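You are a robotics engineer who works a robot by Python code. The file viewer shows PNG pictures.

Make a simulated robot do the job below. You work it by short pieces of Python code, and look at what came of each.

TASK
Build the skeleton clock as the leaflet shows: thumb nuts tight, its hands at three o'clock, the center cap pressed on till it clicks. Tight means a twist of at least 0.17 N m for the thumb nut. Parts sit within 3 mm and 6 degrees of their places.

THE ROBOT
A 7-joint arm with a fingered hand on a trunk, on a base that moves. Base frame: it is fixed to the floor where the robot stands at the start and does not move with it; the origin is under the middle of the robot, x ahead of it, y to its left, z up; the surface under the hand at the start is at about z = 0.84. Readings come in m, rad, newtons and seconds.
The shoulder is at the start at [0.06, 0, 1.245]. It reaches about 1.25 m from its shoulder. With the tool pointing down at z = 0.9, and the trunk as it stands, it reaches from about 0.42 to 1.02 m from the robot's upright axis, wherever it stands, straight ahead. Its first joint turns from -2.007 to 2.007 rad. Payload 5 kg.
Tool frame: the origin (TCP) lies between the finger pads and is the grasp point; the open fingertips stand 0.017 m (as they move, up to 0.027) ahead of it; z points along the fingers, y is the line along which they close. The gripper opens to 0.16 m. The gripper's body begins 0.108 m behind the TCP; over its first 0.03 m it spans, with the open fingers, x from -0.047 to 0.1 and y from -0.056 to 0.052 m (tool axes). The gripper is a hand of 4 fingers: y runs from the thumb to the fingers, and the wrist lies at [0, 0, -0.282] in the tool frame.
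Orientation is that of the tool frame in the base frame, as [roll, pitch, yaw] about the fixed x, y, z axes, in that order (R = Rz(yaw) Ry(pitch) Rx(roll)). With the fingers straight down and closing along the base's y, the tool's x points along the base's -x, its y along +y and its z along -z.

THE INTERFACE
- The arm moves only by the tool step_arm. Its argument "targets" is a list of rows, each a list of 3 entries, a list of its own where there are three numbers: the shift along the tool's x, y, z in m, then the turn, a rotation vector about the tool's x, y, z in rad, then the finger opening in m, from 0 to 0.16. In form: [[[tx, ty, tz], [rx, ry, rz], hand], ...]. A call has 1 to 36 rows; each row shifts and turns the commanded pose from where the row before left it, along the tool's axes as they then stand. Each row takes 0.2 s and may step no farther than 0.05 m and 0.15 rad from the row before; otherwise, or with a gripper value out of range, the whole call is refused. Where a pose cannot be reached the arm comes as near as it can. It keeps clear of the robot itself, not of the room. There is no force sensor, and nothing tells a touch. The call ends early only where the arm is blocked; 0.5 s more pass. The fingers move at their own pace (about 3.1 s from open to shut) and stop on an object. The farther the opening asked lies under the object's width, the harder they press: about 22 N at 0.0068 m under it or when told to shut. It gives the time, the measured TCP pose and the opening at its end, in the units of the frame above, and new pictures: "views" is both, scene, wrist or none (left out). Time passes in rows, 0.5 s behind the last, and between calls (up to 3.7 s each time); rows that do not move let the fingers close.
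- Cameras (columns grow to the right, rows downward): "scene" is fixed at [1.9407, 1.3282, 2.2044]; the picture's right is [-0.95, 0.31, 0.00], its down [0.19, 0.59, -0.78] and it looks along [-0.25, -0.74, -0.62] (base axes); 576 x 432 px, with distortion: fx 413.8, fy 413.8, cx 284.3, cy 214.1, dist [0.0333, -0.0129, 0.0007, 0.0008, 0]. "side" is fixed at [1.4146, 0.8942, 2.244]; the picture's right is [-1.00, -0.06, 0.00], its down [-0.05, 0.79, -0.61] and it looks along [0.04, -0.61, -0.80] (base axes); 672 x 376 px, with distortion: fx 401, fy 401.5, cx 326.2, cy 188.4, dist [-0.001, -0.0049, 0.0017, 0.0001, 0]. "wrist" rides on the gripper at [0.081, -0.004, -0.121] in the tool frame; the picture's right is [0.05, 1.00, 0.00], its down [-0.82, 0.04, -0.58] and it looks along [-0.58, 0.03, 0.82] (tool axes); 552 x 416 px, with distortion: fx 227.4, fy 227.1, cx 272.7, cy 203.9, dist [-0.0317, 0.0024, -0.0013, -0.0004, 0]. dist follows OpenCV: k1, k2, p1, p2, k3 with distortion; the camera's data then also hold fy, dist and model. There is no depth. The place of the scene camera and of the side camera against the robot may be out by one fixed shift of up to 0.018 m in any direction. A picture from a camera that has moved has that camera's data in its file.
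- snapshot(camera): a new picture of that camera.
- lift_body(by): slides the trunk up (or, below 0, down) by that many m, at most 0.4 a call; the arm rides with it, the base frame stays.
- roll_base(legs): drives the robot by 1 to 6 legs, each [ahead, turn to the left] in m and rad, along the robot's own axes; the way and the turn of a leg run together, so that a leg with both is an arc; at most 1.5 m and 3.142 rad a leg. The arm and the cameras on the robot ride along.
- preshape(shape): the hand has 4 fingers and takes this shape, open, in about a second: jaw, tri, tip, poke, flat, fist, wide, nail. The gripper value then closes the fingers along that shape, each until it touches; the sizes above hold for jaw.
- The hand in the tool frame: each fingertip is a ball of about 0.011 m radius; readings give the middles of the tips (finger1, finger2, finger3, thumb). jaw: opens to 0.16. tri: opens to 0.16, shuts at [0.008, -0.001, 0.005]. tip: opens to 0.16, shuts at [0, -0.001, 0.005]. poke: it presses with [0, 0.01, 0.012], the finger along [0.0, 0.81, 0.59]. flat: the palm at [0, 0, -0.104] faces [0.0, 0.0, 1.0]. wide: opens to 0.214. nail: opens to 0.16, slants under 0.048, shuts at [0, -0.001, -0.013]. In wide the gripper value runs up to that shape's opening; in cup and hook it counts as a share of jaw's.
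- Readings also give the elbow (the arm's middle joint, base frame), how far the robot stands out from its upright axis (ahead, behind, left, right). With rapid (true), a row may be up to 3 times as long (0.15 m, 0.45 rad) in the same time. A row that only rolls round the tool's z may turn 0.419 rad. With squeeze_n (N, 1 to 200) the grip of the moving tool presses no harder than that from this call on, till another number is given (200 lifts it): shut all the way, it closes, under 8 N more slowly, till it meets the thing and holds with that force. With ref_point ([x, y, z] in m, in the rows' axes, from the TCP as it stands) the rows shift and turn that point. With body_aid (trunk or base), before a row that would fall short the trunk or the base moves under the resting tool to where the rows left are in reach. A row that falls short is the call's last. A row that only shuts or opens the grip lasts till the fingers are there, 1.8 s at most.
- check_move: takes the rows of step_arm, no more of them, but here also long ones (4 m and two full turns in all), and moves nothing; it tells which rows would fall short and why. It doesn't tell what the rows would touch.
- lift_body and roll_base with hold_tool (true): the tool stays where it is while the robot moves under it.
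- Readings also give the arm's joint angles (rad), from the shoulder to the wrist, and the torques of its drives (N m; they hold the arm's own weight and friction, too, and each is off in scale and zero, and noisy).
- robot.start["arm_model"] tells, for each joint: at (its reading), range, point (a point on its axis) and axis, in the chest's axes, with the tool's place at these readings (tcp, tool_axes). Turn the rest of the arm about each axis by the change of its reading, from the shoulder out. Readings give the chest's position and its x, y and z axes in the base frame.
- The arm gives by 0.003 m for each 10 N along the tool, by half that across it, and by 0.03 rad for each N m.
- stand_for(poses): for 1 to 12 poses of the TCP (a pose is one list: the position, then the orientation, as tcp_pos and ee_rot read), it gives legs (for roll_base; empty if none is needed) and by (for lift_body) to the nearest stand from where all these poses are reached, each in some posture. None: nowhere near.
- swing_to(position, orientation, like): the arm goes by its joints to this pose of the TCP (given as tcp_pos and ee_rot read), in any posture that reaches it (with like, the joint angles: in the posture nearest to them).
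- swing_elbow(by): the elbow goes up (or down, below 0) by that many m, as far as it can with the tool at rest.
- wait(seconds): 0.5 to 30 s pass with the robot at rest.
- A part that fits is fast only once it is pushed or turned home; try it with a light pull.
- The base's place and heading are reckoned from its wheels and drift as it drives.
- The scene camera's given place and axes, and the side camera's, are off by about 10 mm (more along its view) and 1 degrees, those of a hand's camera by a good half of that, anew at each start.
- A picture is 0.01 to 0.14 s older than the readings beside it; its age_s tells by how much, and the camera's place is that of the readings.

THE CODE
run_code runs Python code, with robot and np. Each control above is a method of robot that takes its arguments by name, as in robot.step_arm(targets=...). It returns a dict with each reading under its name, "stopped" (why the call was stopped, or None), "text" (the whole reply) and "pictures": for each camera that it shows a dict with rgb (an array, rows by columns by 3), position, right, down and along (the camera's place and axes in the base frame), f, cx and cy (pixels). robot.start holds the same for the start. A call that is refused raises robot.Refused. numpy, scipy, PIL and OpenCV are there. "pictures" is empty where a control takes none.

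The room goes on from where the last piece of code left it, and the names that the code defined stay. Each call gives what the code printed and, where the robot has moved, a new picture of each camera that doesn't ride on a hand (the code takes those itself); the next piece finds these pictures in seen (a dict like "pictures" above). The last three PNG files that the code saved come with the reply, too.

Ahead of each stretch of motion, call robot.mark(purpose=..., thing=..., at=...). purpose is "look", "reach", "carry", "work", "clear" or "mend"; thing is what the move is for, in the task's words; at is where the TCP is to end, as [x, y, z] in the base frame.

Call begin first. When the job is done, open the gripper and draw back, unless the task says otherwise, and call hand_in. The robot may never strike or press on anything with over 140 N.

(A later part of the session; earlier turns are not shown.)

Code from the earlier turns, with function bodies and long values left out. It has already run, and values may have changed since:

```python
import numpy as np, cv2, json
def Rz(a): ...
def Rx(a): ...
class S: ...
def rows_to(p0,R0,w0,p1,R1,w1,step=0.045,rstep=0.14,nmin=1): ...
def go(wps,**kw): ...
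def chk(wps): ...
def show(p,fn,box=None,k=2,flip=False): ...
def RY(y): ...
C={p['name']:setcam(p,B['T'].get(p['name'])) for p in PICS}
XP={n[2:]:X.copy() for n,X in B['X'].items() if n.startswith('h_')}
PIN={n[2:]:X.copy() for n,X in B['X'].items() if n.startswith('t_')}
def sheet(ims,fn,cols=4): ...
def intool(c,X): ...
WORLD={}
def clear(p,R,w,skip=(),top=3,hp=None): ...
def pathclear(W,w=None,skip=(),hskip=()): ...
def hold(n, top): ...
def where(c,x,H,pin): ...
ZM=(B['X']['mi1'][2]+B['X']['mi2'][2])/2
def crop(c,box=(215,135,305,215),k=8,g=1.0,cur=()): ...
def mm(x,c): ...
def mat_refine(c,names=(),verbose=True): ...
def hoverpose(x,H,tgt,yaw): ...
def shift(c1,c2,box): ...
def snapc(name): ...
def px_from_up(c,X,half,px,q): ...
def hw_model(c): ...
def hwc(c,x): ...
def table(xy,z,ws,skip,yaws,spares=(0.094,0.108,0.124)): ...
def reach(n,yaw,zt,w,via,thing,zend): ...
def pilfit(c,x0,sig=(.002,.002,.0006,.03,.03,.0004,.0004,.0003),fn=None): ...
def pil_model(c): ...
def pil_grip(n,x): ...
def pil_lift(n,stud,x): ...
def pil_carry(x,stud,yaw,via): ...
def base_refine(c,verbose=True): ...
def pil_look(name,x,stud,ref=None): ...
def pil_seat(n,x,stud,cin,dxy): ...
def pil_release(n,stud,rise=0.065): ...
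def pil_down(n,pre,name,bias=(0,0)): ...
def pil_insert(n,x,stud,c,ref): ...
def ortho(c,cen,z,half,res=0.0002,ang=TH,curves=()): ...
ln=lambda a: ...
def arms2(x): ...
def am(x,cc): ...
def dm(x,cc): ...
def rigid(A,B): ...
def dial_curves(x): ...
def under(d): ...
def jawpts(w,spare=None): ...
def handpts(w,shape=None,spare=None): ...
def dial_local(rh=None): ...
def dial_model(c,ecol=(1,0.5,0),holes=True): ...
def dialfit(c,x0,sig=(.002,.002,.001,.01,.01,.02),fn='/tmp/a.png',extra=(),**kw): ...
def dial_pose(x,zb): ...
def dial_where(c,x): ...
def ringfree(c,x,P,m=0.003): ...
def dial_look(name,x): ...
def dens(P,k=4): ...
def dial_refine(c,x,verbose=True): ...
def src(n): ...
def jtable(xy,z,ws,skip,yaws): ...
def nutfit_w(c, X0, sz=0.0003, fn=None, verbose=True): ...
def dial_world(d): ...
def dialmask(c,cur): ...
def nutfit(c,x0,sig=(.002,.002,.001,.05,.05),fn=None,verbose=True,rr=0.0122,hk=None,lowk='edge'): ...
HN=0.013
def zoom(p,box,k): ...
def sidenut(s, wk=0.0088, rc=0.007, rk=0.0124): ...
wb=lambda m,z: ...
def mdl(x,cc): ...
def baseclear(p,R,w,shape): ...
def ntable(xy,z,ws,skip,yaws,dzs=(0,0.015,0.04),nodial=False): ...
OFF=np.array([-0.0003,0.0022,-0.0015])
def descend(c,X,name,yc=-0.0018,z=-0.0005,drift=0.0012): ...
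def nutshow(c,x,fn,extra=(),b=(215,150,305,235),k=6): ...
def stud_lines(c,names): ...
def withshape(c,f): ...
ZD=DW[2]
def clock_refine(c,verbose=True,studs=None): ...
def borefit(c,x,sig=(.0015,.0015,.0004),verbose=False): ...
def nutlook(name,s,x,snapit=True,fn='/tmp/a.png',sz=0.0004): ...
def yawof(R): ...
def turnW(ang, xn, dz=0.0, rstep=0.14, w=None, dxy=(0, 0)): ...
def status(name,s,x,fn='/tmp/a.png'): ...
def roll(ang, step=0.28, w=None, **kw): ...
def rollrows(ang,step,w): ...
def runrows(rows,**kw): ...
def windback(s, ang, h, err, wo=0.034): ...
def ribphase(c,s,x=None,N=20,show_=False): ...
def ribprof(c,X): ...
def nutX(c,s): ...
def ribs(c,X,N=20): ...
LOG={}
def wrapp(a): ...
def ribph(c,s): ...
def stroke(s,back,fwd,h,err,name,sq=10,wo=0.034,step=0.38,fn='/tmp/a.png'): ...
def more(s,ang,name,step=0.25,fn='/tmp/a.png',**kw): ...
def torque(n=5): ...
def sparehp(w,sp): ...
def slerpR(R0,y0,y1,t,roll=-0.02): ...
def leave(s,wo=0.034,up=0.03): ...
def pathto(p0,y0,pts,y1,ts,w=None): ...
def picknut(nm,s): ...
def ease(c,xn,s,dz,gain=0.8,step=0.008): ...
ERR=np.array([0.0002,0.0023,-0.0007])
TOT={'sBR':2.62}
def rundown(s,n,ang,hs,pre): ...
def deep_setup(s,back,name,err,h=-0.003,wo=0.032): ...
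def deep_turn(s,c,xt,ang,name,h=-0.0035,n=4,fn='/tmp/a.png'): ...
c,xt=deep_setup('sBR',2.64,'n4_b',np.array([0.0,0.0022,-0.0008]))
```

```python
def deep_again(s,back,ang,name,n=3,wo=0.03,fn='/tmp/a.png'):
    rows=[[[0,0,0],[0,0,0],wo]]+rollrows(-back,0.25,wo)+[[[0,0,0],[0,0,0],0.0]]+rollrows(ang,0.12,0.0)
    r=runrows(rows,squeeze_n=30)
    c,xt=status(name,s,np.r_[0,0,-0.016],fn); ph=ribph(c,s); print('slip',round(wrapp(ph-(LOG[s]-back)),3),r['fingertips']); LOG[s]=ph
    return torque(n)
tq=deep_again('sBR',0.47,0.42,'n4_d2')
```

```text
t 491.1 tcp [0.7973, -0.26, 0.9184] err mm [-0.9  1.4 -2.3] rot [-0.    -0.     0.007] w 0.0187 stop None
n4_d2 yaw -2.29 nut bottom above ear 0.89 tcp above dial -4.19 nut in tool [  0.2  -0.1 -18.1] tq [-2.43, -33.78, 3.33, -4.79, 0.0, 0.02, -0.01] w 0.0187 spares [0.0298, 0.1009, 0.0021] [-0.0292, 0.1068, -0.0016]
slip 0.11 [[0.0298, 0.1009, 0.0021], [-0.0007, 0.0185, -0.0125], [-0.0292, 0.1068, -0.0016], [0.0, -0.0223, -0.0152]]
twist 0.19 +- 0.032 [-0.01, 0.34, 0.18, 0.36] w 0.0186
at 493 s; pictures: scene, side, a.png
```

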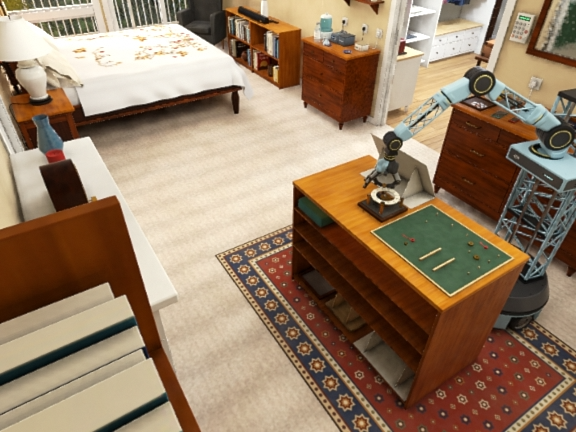

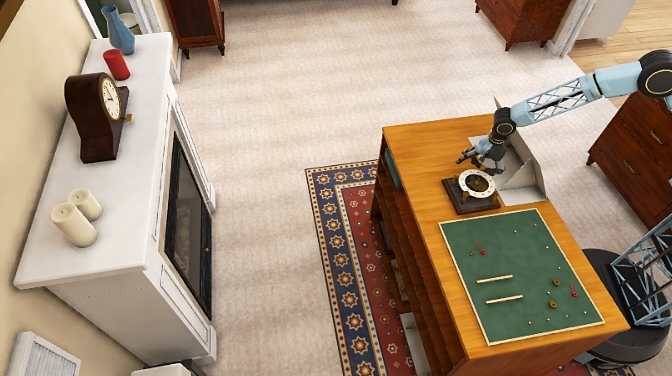

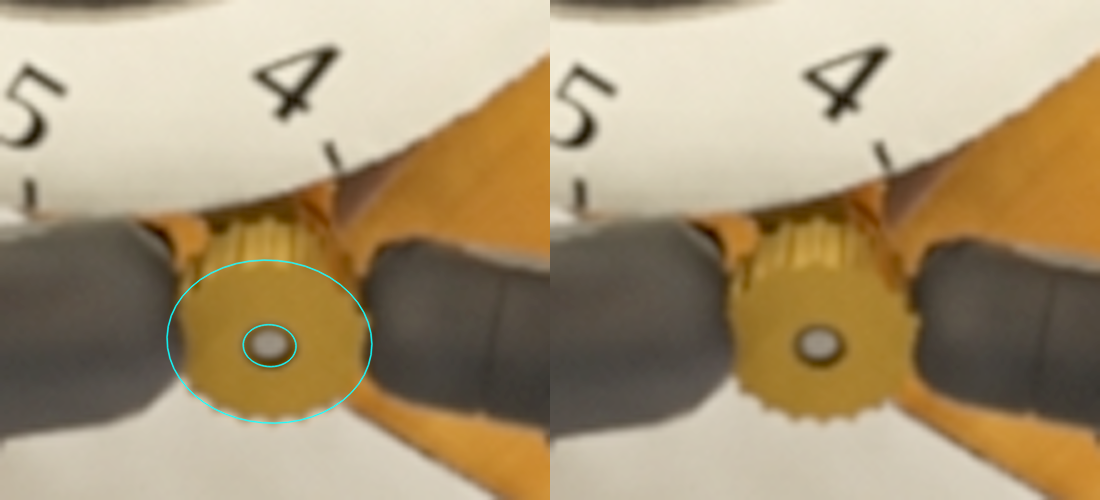

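```python
tq=deep_again('sBR',0.40,0.29,'n4_d3',n=5)
```

```text
t 496.4 tcp [0.7975, -0.2598, 0.9191] err mm [-0.7  1.6 -1.6] rot [0.    0.002 0.002] w 0.0193 stop None
n4_d3 yaw -2.19 nut bottom above ear 1.17 tcp above dial -3.03 nut in tool [ -0.2  -0.1 -17.2] tq [-0.95, -34.64, 1.98, -4.95, -0.06, 0.08, 0.15] w 0.0193 spares [0.0299, 0.0962, 0.0039] [-0.0296, 0.1022, 0.002]
slip -0.013 [[0.0299, 0.0962, 0.0039], [0.0002, 0.0192, -0.0133], [-0.0296, 0.1022, 0.002], [0.0, -0.0223, -0.0152]]
twist 0.181 +- 0.027 [0.15, 0.2, 0.24, 0.2, 0.18, 0.28] w 0.0193
at 499 s; pictures: scene, side, a.png
```

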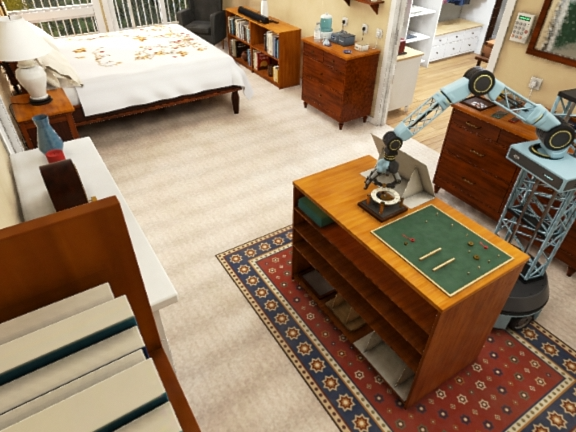

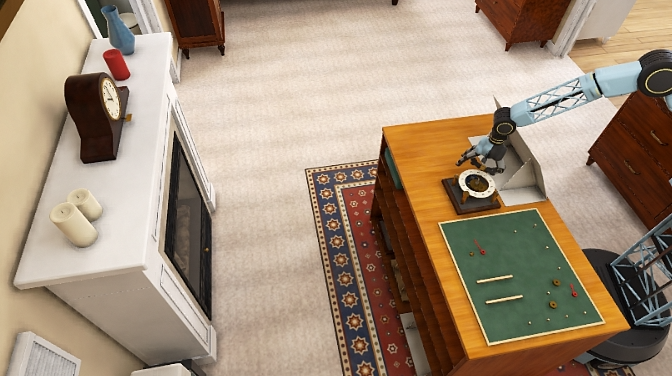

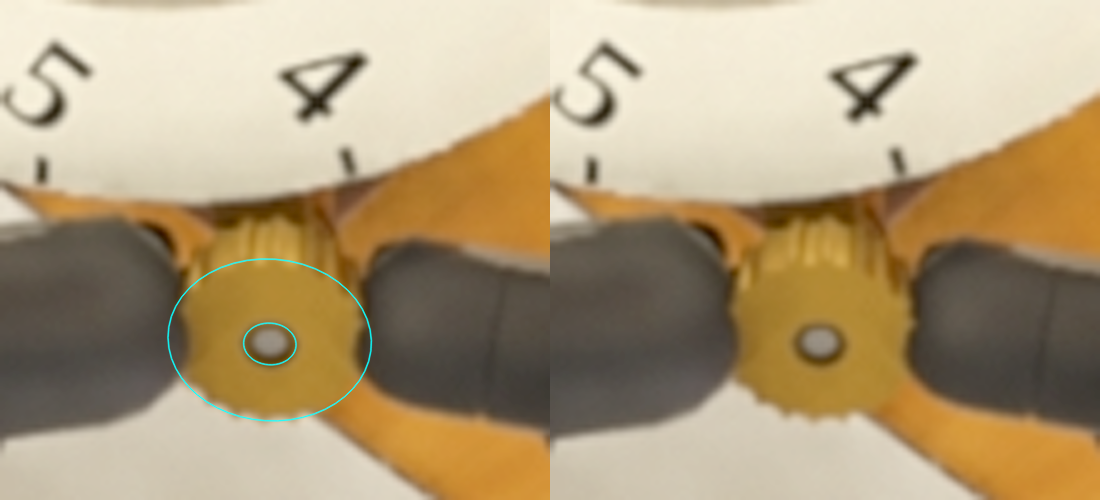

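```python
ref=C['n4_d3']
bt=(150,182,200,205); bf=(312,190,352,210)   # knuckle discs of thumb and finger
for n_ in ('n4_b','n4_low','n4_t1','n4_s1','n4_u2','n4_v0','n4_d1','n4_d2','n4_d3','n3_low','n3_t6','n3_t12','n3_t142','n3_t15','n3_t16','n3_t17'):
    if n_=='n4_b': continue
    a=shift(ref,C[n_],(163,185,190,198)); b=shift(ref,C[n_],(320,193,342,205)); print(n_,'thumb',np.round(a,2),'finger',np.round(b,2),'gap px',round(b[0]-a[0],2),'w',C[n_]['width'])
sheet([crop(C[n_],(140,165,370,240),4,1.6) for n_ in ('n4_low','n4_d1','n4_d3','n3_t17')],'/tmp/a.png',1)
```

```text
n4_low thumb [-4.01  2.83] finger [0.19 1.12] gap px 4.19 w 0.0198
n4_t1 thumb [-1.48  1.28] finger [-0.89  0.13] gap px 0.59 w 0.019
n4_s1 thumb [0.09 0.77] finger [0.54 0.19] gap px 0.45 w 0.0186
n4_u2 thumb [0.51 0.83] finger [0.99 0.23] gap px 0.48 w 0.0187
n4_v0 thumb [1.34 1.29] finger [0.41 0.17] gap px -0.94 w 0.0186
n4_d1 thumb [-0.47 -0.38] finger [-0.7   0.05] gap px -0.23 w 0.0182
n4_d2 thumb [-0.35 -0.07] finger [-0.   -0.09] gap px 0.35 w 0.0187
n4_d3 thumb [-0. -0.] finger [-0.  0.] gap px -0.0 w 0.0193
n3_low thumb [-0.79  1.06] finger [1.4  0.68] gap px 2.2 w 0.0197
n3_t6 thumb [-0.26  0.73] finger [1.31 1.34] gap px 1.57 w 0.0201
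n3_t12 thumb [1.1  0.75] finger [-0.73  0.45] gap px -1.83 w 0.0188
n3_t142 thumb [0.82 0.81] finger [ 0.   -0.02] gap px -0.82 w 0.0187
n3_t15 thumb [1.89 0.96] finger [-7.89 -3.51] gap px -9.77 w 0.0183
n3_t16 thumb [ 0.67 -0.18] finger [0.84 0.32] gap px 0.17 w 0.0183
n3_t17 thumb [1.02 1.73] finger [-0.66  0.36] gap px -1.68 w 0.0187
at 499 s; pictures: a.png
```

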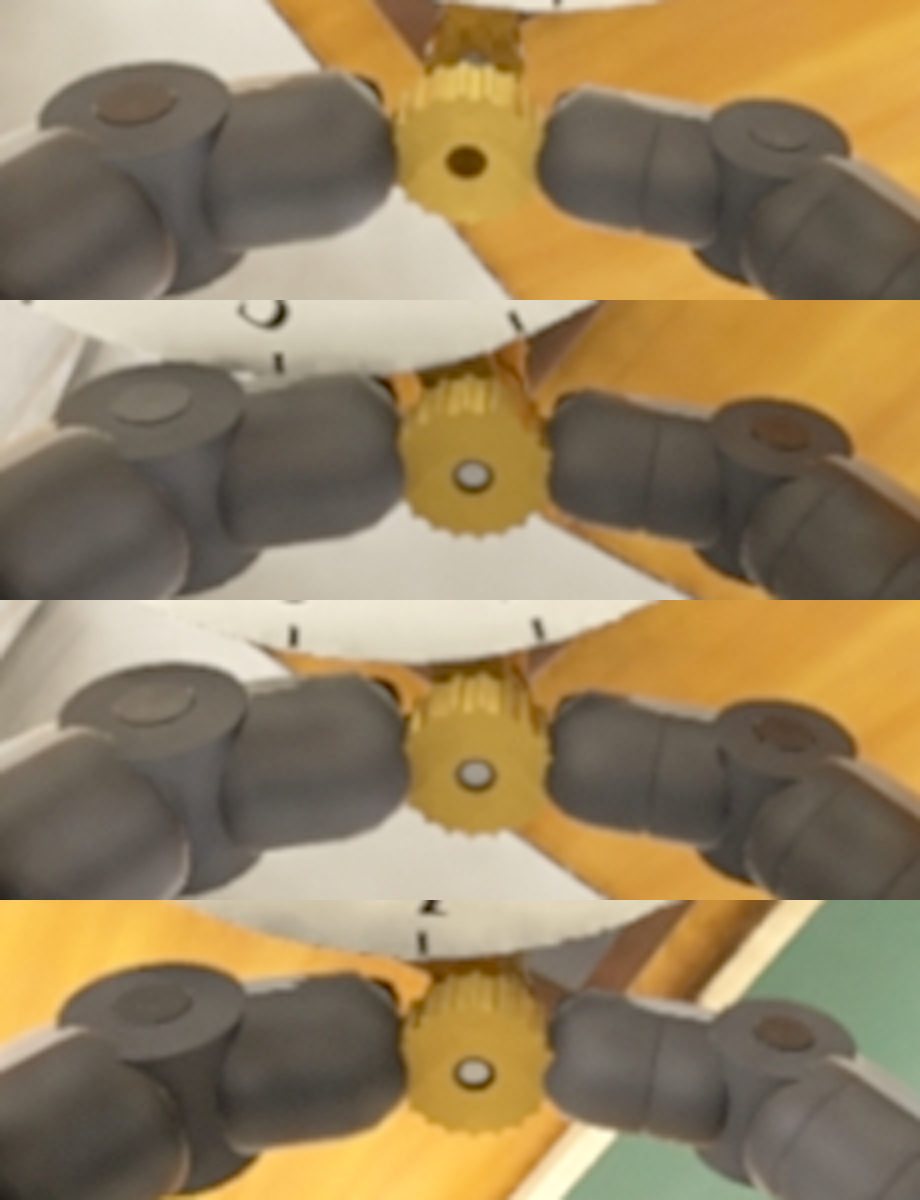

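```python
r=runrows([[[0,0,0],[0,0,0],0.0]]*2+rollrows(0.14,0.05,0.0),squeeze_n=200)
c,xt=status('n4_d4','sBR',np.r_[0,0,-0.016]); ph=ribph(c,'sBR'); print('slip',round(wrapp(ph-LOG['sBR']),3),r['fingertips']); LOG['sBR']=ph
a=shift(ref,c,(163,185,190,198)); b=shift(ref,c,(320,193,342,205)); print('thumb',np.round(a,2),'finger',np.round(b,2),'gap px',round(b[0]-a[0],2))
torque(5)
```

```text
t 500.3 tcp [0.7984, -0.259, 0.9185] err mm [ 0.2  2.4 -2.2] rot [0.003 0.006 0.008] w 0.0192 stop None
n4_d4 yaw -2.32 nut bottom above ear 1.11 tcp above dial -3.02 nut in tool [ -0.3  -0.1 -17.1] tq [-1.44, -34.14, 0.29, -5.07, -0.13, -0.08, 0.34] w 0.0192 spares [0.0303, 0.095, 0.0042] [-0.0302, 0.0993, 0.0028]
slip 0.082 [[0.0303, 0.095, 0.0042], [0.0002, 0.0192, -0.0133], [-0.0302, 0.0993, 0.0028], [0.0, -0.0223, -0.0152]]
thumb [-0.34 -0.17] finger [-0.03  0.14] gap px 0.31
twist 0.31 +- 0.027 [0.34, 0.31, 0.31, 0.31, 0.34, 0.41] w 0.0188
at 503 s; pictures: scene, side, a.png
```

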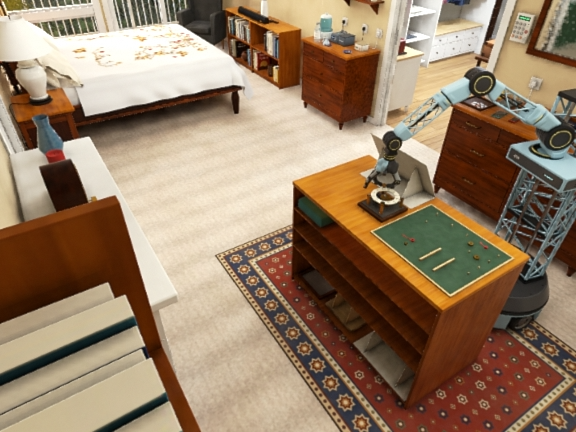

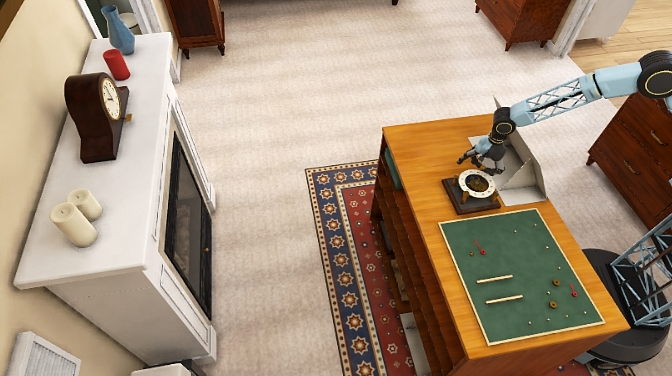

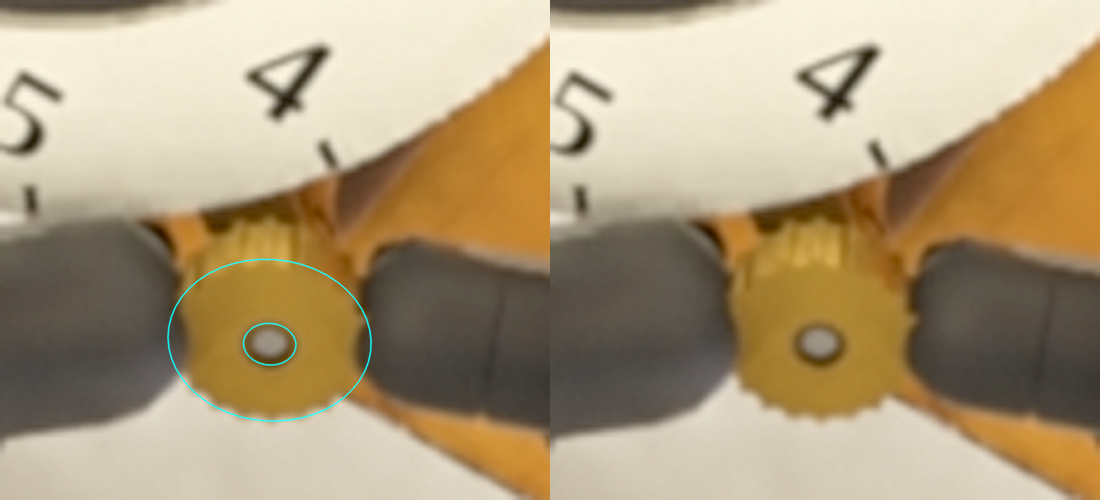

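```python
W1=leave('sBR')
r=go(W1[:1]); torque(5)
c,xt=status('n4_free','sBR',np.r_[0,0,-0.016]); ph=ribph(c,'sBR'); print('spring-back',round(wrapp(ph-LOG['sBR']),3))
```

```text
t 504.4 tcp [0.7974, -0.2589, 0.9208] err mm [-0.8  2.5  0.1] rot [0.004 0.005 0.003] w 0.0354 stop None
twist -0.037 +- 0.027 [-0.03, -0.01, 0.04, 0.04, -0.08, -0.02] w 0.0353
n4_free yaw -2.33 nut bottom above ear 1.38 tcp above dial -2.27 nut in tool [  0.    0.1 -16.6] tq [-1.88, -33.91, 1.36, -5.49, -0.19, -0.14, -0.02] w 0.0353 spares [0.0298, 0.1248, -0.0141] [-0.0299, 0.1242, -0.0152]
spring-back 0.021
at 507 s; pictures: scene, side, a.png
```

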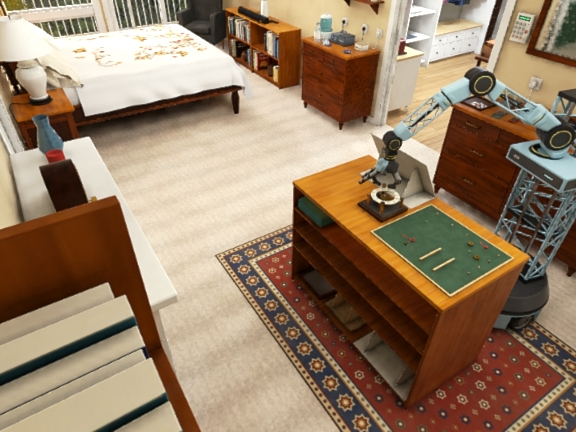

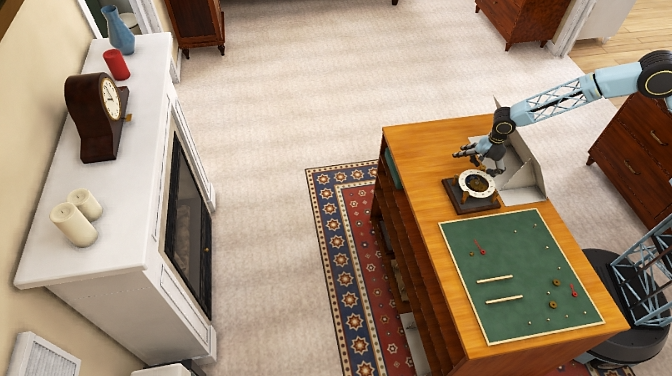

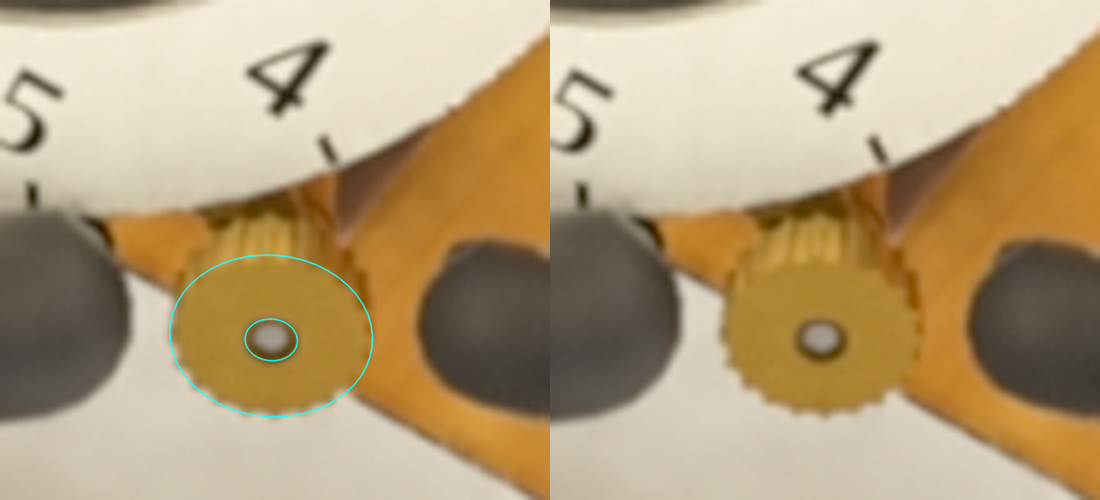

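```python
TQ0=0.01
for n in ('nut1',):
    print(n); ntable(XP[n][:2],ZM,(0.02,0.035),[n],np.arange(-2.5,-3.25,-0.08)); ntable(XP[n][:2],ZM,(0.02,0.035),[n],np.arange(-0.9,-1.5,-0.08))
y0=yawof(S.R); y1=-2.78; R=RY(y1)@Rx(-0.02); tg=np.r_[XP['nut1'][:2],ZM+0.017]+R@[0,0.0005,0]-OFF
W1=[dict(p=S.p+[0,0,0.008]),dict(p=S.p+[0,0,0.035],step=0.03)]
W2=pathto(None,y0,[[0.792,-0.24,0.985],[0.745,-0.06,0.985],[0.63,0.16,0.915],tg+[0.007,-0.014,0.016]],y1,[0.0,0.3,0.9,1.0],w=0.035)+[dict(p=tg+[0,0,0.006]),dict(p=tg)]
pathclear(W1,w=0.034,skip=['dial','snut_sBR','pin_sBR','pil_sBR']); m=pathclear(W1+W2,w=0.034,skip=[]); r=chk(W1+W2)
```

```text
nut1
-2.5:6(hand) -2.6:9(hand) -2.7:12(hand) -2.7:16(hand) -2.8:13(blue) -2.9:8(blue) -3.0:7(blue) -3.1:11(blue) -3.1:10(ntre) -3.2:9(ntre)
-0.9:-8(nut2) -1.0:-0(nut2) -1.1:6(_esc) -1.1:9(hptr) -1.2:6(hptr) -1.3:4(hptr) -1.4:2(hptr) -1.5:1(hptr)
[ 0.798 -0.261  0.929] (42.2, 'blue', 'f20') 
[ 0.798 -0.261  0.956] (40.9, 'leaflet', 'body') 
[ 0.798 -0.261  0.929] (3.4, 'snut_sBR', 'th0') 
[ 0.798 -0.261  0.956] (9.6, 'snut_sBR', 'tnail') 
[ 0.792 -0.24   0.985] (29.7, 'snut_sBR', 'fnail') 
[ 0.745 -0.06   0.985] (33.8, 'leaflet', 'body') 
[0.63  0.16  0.915] (36.9, 'pin_sBL', 'f30') 
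[0.602 0.209 0.884] (21.2, 'nut1', 'tnail') 
[0.595 0.223 0.874] (14.0, 'nut1', 'tnail') 
[0.595 0.223 0.868] (9.3, 'nut1', 'tnail') 
every row is in reach
fingertips at the last pose, as now bent (base frame): [[0.666, 0.119, 0.883], [0.604, 0.198, 0.879], [0.611, 0.097, 0.884], [0.584, 0.253, 0.88]]
at 507 s; pictures: scene, side
```

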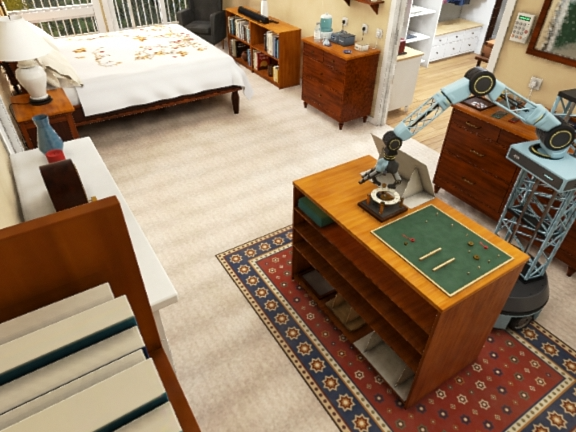

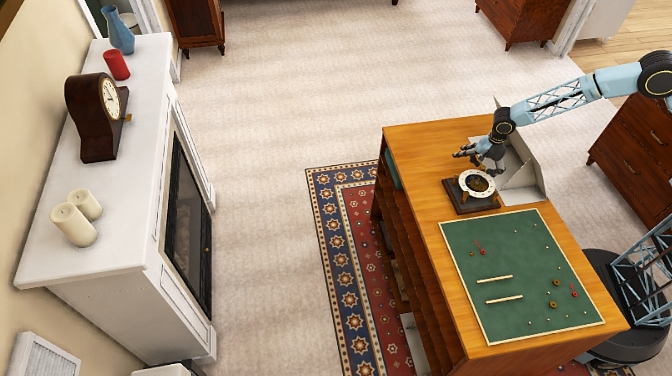

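```python
y1=-2.75; R=RY(y1)@Rx(-0.02); tg=np.r_[XP['nut1'][:2],ZM+0.017]+R@[0,0.0005,0]-OFF
W2=pathto(None,y0,[[0.796,-0.24,0.985],[0.757,-0.06,0.985],[0.63,0.16,0.915],tg+[0.007,-0.014,0.016]],y1,[0.0,0.3,0.9,1.0],w=0.035)+[dict(p=tg+[0,0,0.006]),dict(p=tg)]
go(W1)
robot.mark(purpose='reach',thing='thumb nut',at=[float(XP['nut1'][0]),float(XP['nut1'][1]),float(ZM)])
assert pathclear(W2,w=0.034)>6
r=go(W2)
c=mat_refine(snapc('n1_pre')); x=nutfit_w(c,XP['nut1'],fn='/tmp/b.png'); print('in tool',np.round(intool(c,x[:3])*1e3,2),'height above mat',c['T'][0][2]-ZM)
show(c,'/tmp/a.png',k=2)
```

```text
t 507.7 tcp [0.7979, -0.2576, 0.9565] err mm [-0.3  3.8  0.8] rot [0.005 0.003 0.001] w 0.0353 stop None
[ 0.796 -0.24   0.985] (29.9, 'snut_sBR', 'fnail') 
[ 0.757 -0.06   0.985] (38.0, 'pin_ctr', 'f30') 
[0.63  0.16  0.915] (36.4, 'pin_sBL', 'f30') 
[0.602 0.209 0.884] (21.2, 'nut1', 'tnail') 
[0.595 0.223 0.874] (14.0, 'nut1', 'tnail') 
[0.595 0.223 0.868] (9.3, 'nut1', 'tnail') 
t 511.4 tcp [0.5944, 0.2252, 0.8669] err mm [-0.9  2.2 -0.8] rot [-0.     0.002 -0.002] w 0.0354 stop None
refine [ 0.18 -0.39 -0.55] [-0.  -0.2  0.3] pts {} lines [9, 0, 0, 15] med 0.14
fit [0.5945 0.2264 0.8624 0.0121] sd [0.0002 0.0001 0.0003 0.    ] n [81, 25] med px 0.15
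in tool [-0.6  -1.35  4.01] height above mat 0.017234107552775435
at 511 s; pictures: scene, side, b.png, a.png
```

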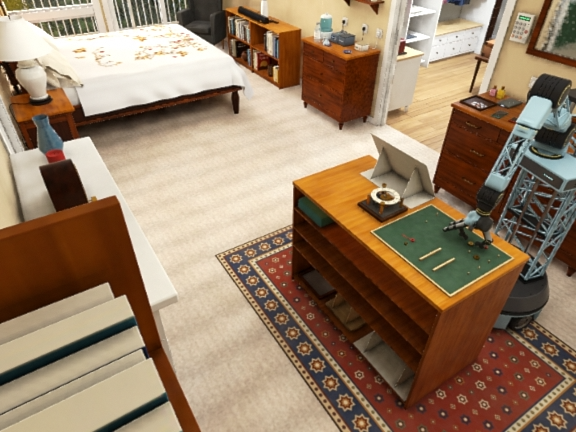

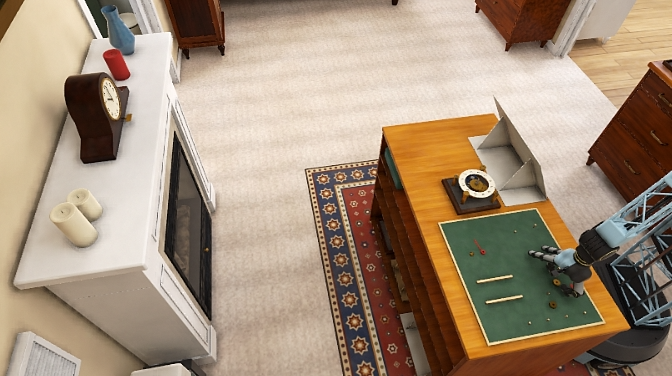

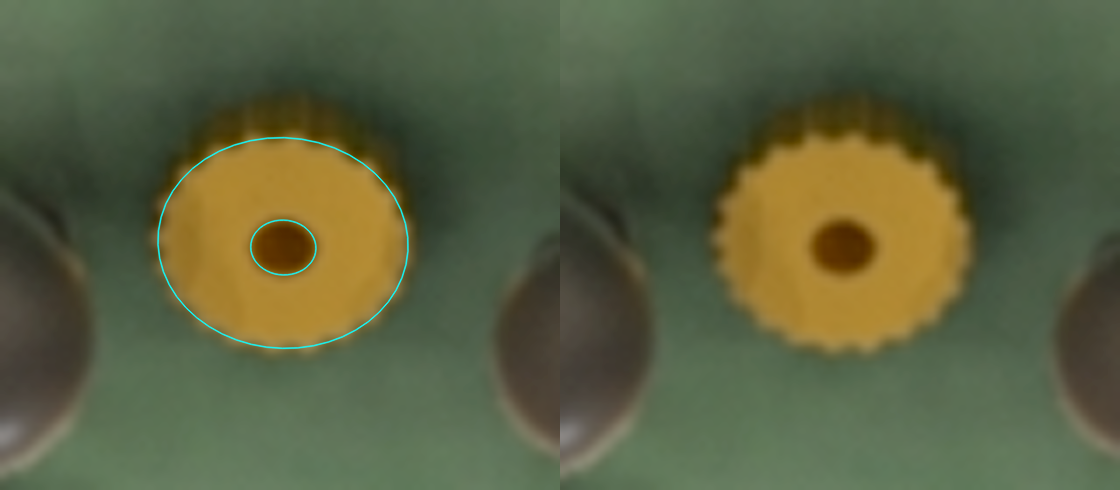

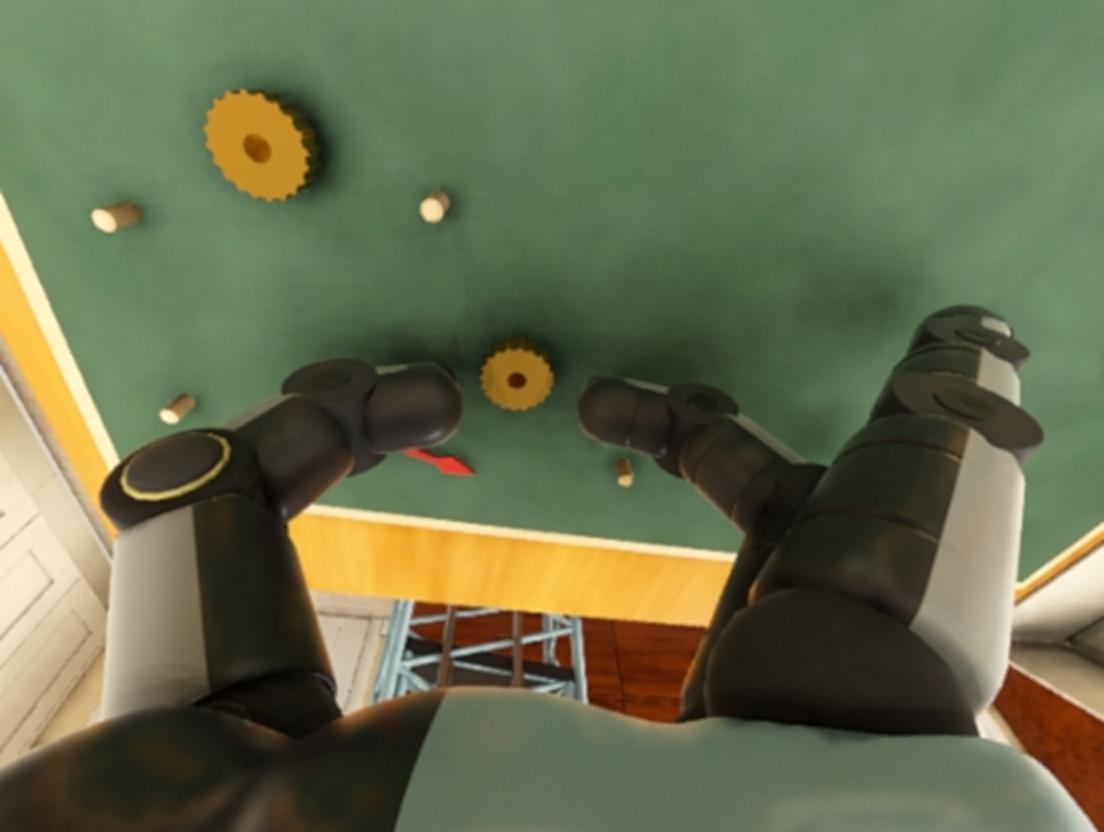

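```python
x2=nutfit_w(c,XP['nut2']); print('nut2',np.round((x2[:3]-XP['nut2'])*1e3,1))
c=descend(c,x[:3],'n1_down',yc=-0.0006,drift=0.0003); x=nutfit_w(c,x[:3],fn='/tmp/b.png'); t=intool(c,x[:3]); print('in tool',np.round(t*1e3,2),'height above mat',c['T'][0][2]-ZM)
if abs(t[0])<0.0012 and abs(t[1]+0.0005)<0.002 and t[2]<-0.0124: xn=picknut('n1','sTR')
```

```text
fit [0.6313 0.3125 0.8625 0.0118] sd [0.0001 0.0002 0.0004 0.    ] n [81, 25] med px 0.29
nut2 [-0.5 -0.2  0.1]
t 512.2 tcp [0.5944, 0.2256, 0.8502] err mm [-0.1  2.5  0.2] rot [-0.     0.002  0.   ] w 0.0354 stop None
[[0.0298, 0.1248, -0.0141], [-0.0001, 0.0279, -0.0116], [-0.0299, 0.1242, -0.0152], [-0.0001, -0.0293, -0.0142]]
refine [-0.04 -0.49 -0.33] [-0.1 -0.   0.3] pts {} lines [6, 0, 0, 14] med 0.23
fit [0.5949 0.2261 0.8624 0.0121] sd [0.0002 0.0001 0.0003 0.0001] n [81, 25] med px 0.15
in tool [ -0.25  -0.03 -12.68] height above mat 0.00056437856462066
t 513.9 tcp [0.595, 0.2239, 0.8514] err mm [0.5 0.8 1.4] rot [-0.005 -0.002  0.   ] w 0.0202 stop None
tips [-0.0004, 0.0196, -0.0118] [0.0002, -0.0238, -0.0142]
fit [-0.0001 -0.0005 -0.0123 -0.0013  0.0117] sd [0.0004 0.0001 0.0006 0.0121 0.0177] n [23, 24, 25, 18] med px 0.23
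t 515.1 tcp [0.5934, 0.2248, 0.8733] err mm [-1.1  1.7 -0.7] rot [-0.002  0.    -0.002] w 0.0202 stop None
[[0.0303, 0.1004, 0.0023], [-0.0004, 0.0196, -0.0118], [-0.0307, 0.1019, 0.0012], [0.0002, -0.0238, -0.0142]]
fit [ 0.0002 -0.0005 -0.0127  0.0239  0.0036] sd [0.0004 0.0001 0.0005 0.0116 0.0147] n [23, 24, 25, 18] med px 0.15
at 515 s; pictures: scene, side, b.png, a.png
```

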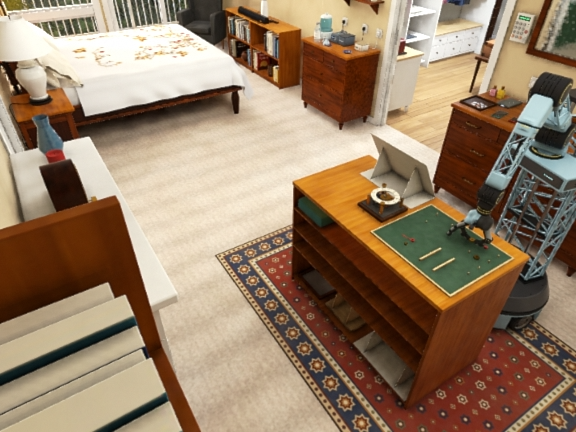

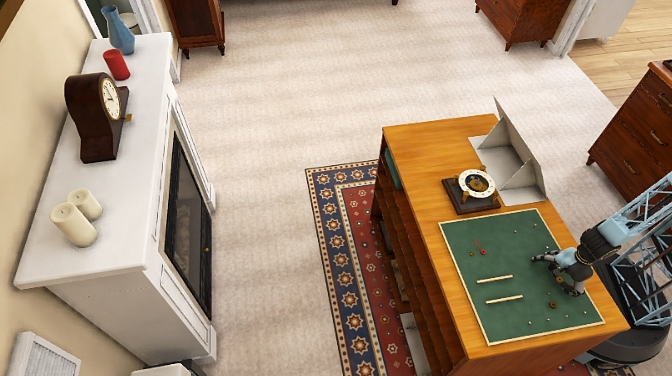

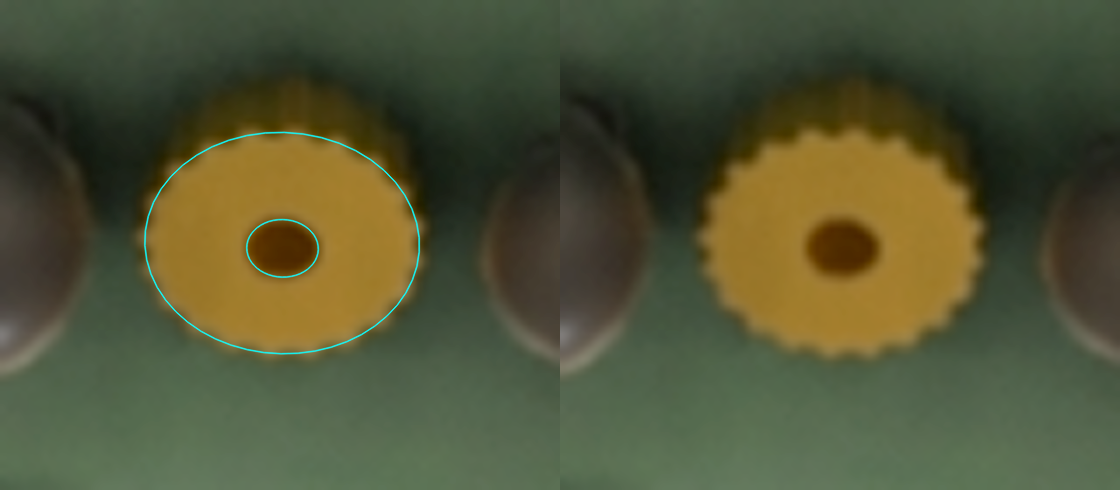

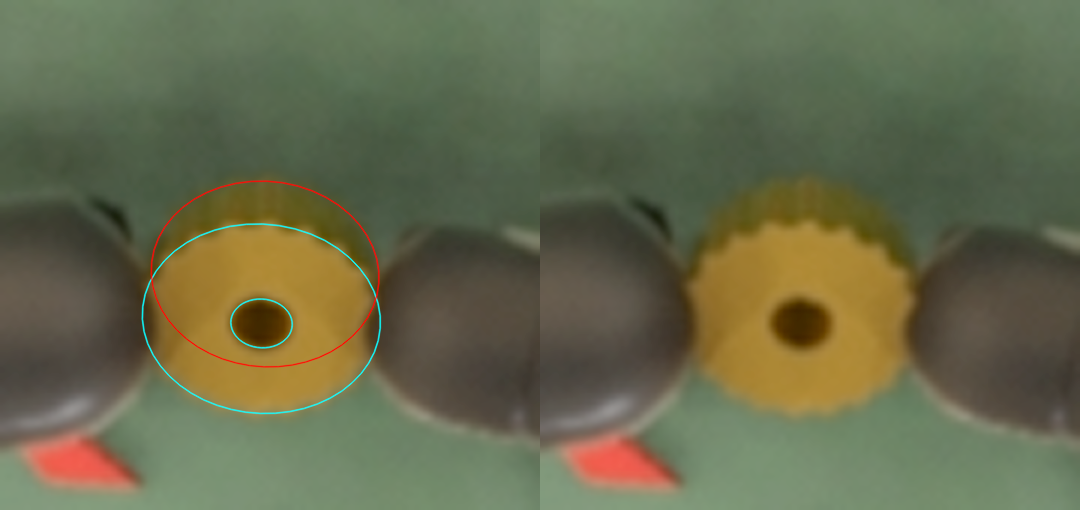

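```python
def sweep(s,yaws,h=0.001):
    out=[]; sk=['pin_'+s,'pil_'+s,'snut_'+s]
    for yw in yaws:
        ms=[]
        for w_ in (0.02,0.033):
            for sp in (0.094,0.11,0.125):
                p=np.r_[PIN[s][:2],ZD+h]
                ms+=clear(p,RY(yw),0,skip=['dial']+sk,top=1,hp=handpts(w_,spare=sp))+clear(p,RY(yw),0,skip=sk,top=1,hp=sparehp(w_,sp))
        m=min(ms); out.append(f'{yw:.2f}:{m[0]:.0f}({m[1]},{m[2]})')
    print(' '.join(out))
sweep('sTR',[-0.25,-0.3,-0.35,-0.4,-0.45,-0.5,-0.6,-1.0,-1.4,-1.8,-1.9,-2.0,-2.4,-3.0,-3.3,-3.4,-3.5,-3.6,-3.7])
WORLD.pop('nut1',None); hold('nut',xn[:3]); xn[3]*=0.4; xn[4]=-0.005
H_=hoverpose(xn,HN,PIN['sTR']+[0,0,0.012],-0.5); y0=-2.75
W=pathto(None,y0,[[0.605,0.21,0.905],[0.69,0.11,0.955],[0.85,-0.10,0.992],[0.906,-0.195,0.985]],-0.5,[0.03,0.35,0.88,1.0])
for w_ in W: w_['R']=RY(yawof(w_['R']))@Rx(-0.01)
W+=[dict(p=H_['p']+[-0.002,0.003,0.018],R=H_['R'],step=0.03),dict(p=H_['p']+[0,0,0.006],step=0.02),dict(p=H_['p'])]
m=pathclear(W,w=0.02); r=chk(W)
assert m>8 and 'every row' in r['text']
r=go(W); print(r["joints allow a turn about the tool's z of"])
c,xn=nutlook('n1_h','sTR',xn)
```

```text
-0.25:-6(snut_sTL,f10) -0.30:-2(snut_sTL,f10) -0.35:3(snut_sTL,f10) -0.40:7(snut_sTL,f10) -0.45:12(snut_sTL,f10) -0.50:16(snut_sTL,f10) -0.60:25(snut_sTL,f10) -1.00:24(blue,th0) -1.40:16(blue,th0) -1.80:9(pin_ctr,th1) -1.90:7(pin_ctr,th1) -2.00:8(pin_ctr,th1) -2.40:16(anchor,tnail) -3.00:21(snut_sTL,th1) -3.30:28(anchor,tnail) -3.40:27(dial,f30) -3.50:21(dial,f30) -3.60:14(dial,f30) -3.70:6(dial,f30)
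[0.605 0.21  0.905] (33.9, 'peg_blue', 'f30') (50.6, 'peg_centre', 'held')
[0.69  0.11  0.955] (52.9, 'peg_blue', 'f30') (60.4, 'peg_centre', 'held')
[ 0.85  -0.1    0.992] (61.0, 'pin_ctr', 'th0') (58.9, 'snut_sTL', 'held')
[ 0.906 -0.195  0.985] (42.2, 'pin_ctr', 'th0') (50.5, 'pin_ctr', 'held')
[ 0.916 -0.208  0.966] (33.6, 'snut_sTL', 'f10') (32.4, 'pin_sTR', 'held')
[ 0.918 -0.211  0.954] (22.6, 'pin_sTR', 'fnail') (20.5, 'pin_sTR', 'held')
[ 0.918 -0.211  0.948] (17.4, 'pin_sTR', 'fnail') (15.0, 'pin_sTR', 'held')
every row is in reach
fingertips at the last pose, as now bent (base frame): [[0.939, -0.108, 0.944], [0.927, -0.192, 0.957], [0.993, -0.135, 0.945], [0.906, -0.231, 0.959]]
t 519.9 tcp [0.9183, -0.2117, 0.9461] err mm [ 0.5 -0.2 -1.7] rot [-0.001  0.001 -0.001] w 0.0201 stop None
[4.538, -2.094]
refine [-1.26  0.64  0.09] [ 0.6  0.2 -0. ] pts {} lines [44, 0, 5, 0, 3, 0, 0, 0, 2, 1] med 0.31
nut in tool [  0.35  -0.49 -12.74]
bottom-pin mm [-1.02 -1.31 12.09] top-pin [-1.01 -1.32] tilt [-0.001  0.001] bottom above plate 80.9
bottom above ear 23.32
at 520 s; pictures: scene, side, a.png
```

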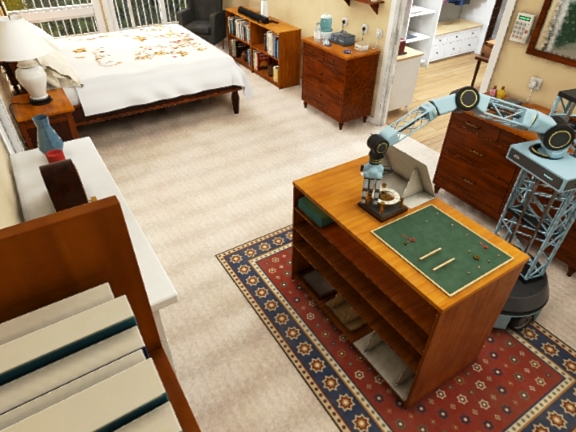

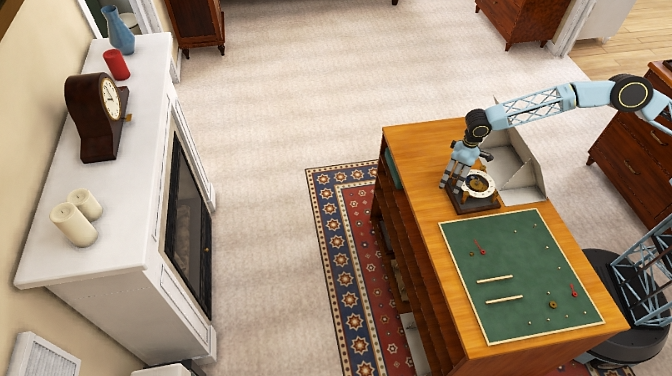

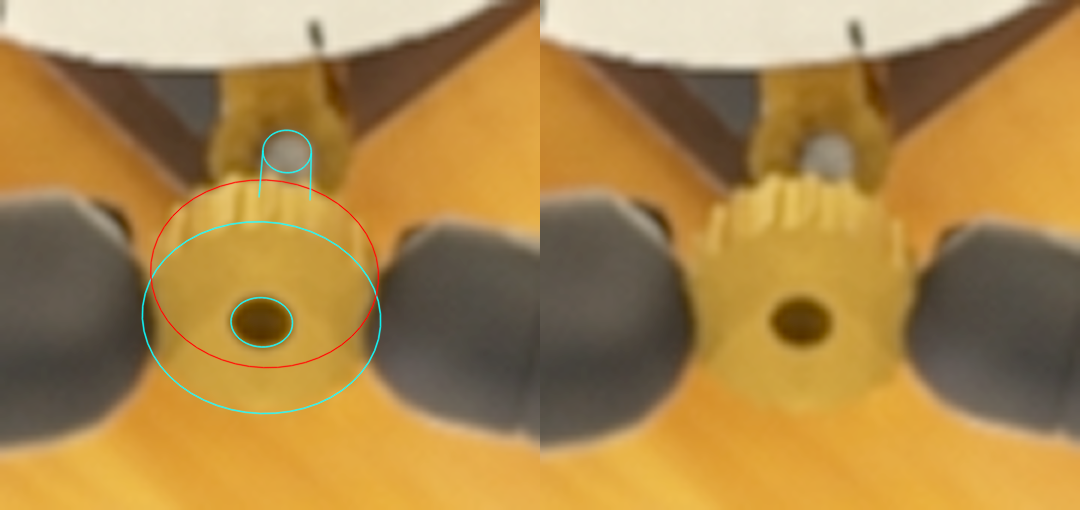

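```python
p0,d,b_=ease(c,xn,'sTR',0,gain=0.7); dz=(PIN['sTR'][2]+0.003)-b_[2]
r=go([dict(p=p0+d+[0,0,dz*0.6]),dict(p=p0+d+[0,0,dz])])
c,xn=nutlook('n1_low','sTR',xn)
p0,d,b_=ease(c,xn,'sTR',0,gain=0.75)
def onto(s,name):
    global c,xt
    dz=(ZD+0.0045-0.0012)-b_[2]
    W=([dict(p=p0+d+[0,0,-0.001])] if np.linalg.norm(d)>0.0004 else [])+[dict(p=p0+d+[0,0,dz],step=0.0025)]
    r=go(W); c,xt=status(name,s,xn,'/tmp/b.png'); LOG[s]=ribph(c,s); x2=borefit(c,xn,sig=(.0015,.0015,.001)); print(x2[:3]*1e3); where(c,x2,HN,PIN[s])
if np.linalg.norm(d)<0.0013: onto('sTR','n1_on')
```

```text
t 520.8 tcp [0.918, -0.21, 0.9373] err mm [-0.5  0.6 -1.4] rot [-0.002 -0.001 -0.001] w 0.0201 stop None
refine [-0.02  0.16  0.86] [0.3 0.3 0.3] pts {} lines [43, 0, 4, 0, 2, 0, 0, 0, 0, 0] med 0.27
nut in tool [  0.32  -0.49 -12.71]
bottom-pin mm [-0.75 -0.11  3.87] top-pin [-0.77 -0.11] tilt [ 0.001 -0.   ] bottom above plate 72.7
bottom above ear 15.1
t 522.2 tcp [0.9183, -0.2096, 0.9273] err mm [-0.8  0.9  0.4] rot [-0.002 -0.001 -0.001] w 0.0204 stop None
n1_on yaw -0.5 nut bottom above ear 4.76 tcp above dial 4.46 nut in tool [ -0.3  -0.7 -13.3] tq [-3.37, -34.29, 7.81, -4.73, 0.2, 0.32, -0.06] w 0.0204 spares [0.0303, 0.1004, 0.0023] [-0.0303, 0.1011, 0.002]
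[ -0.8161  -0.7163 -12.6136]
bottom-pin mm [ 0.59 -0.14 -7.15] top-pin [ 0.57 -0.13] tilt [ 0.001 -0.001] bottom above plate 61.7
at 522 s; pictures: scene, side, a.png, b.png
```

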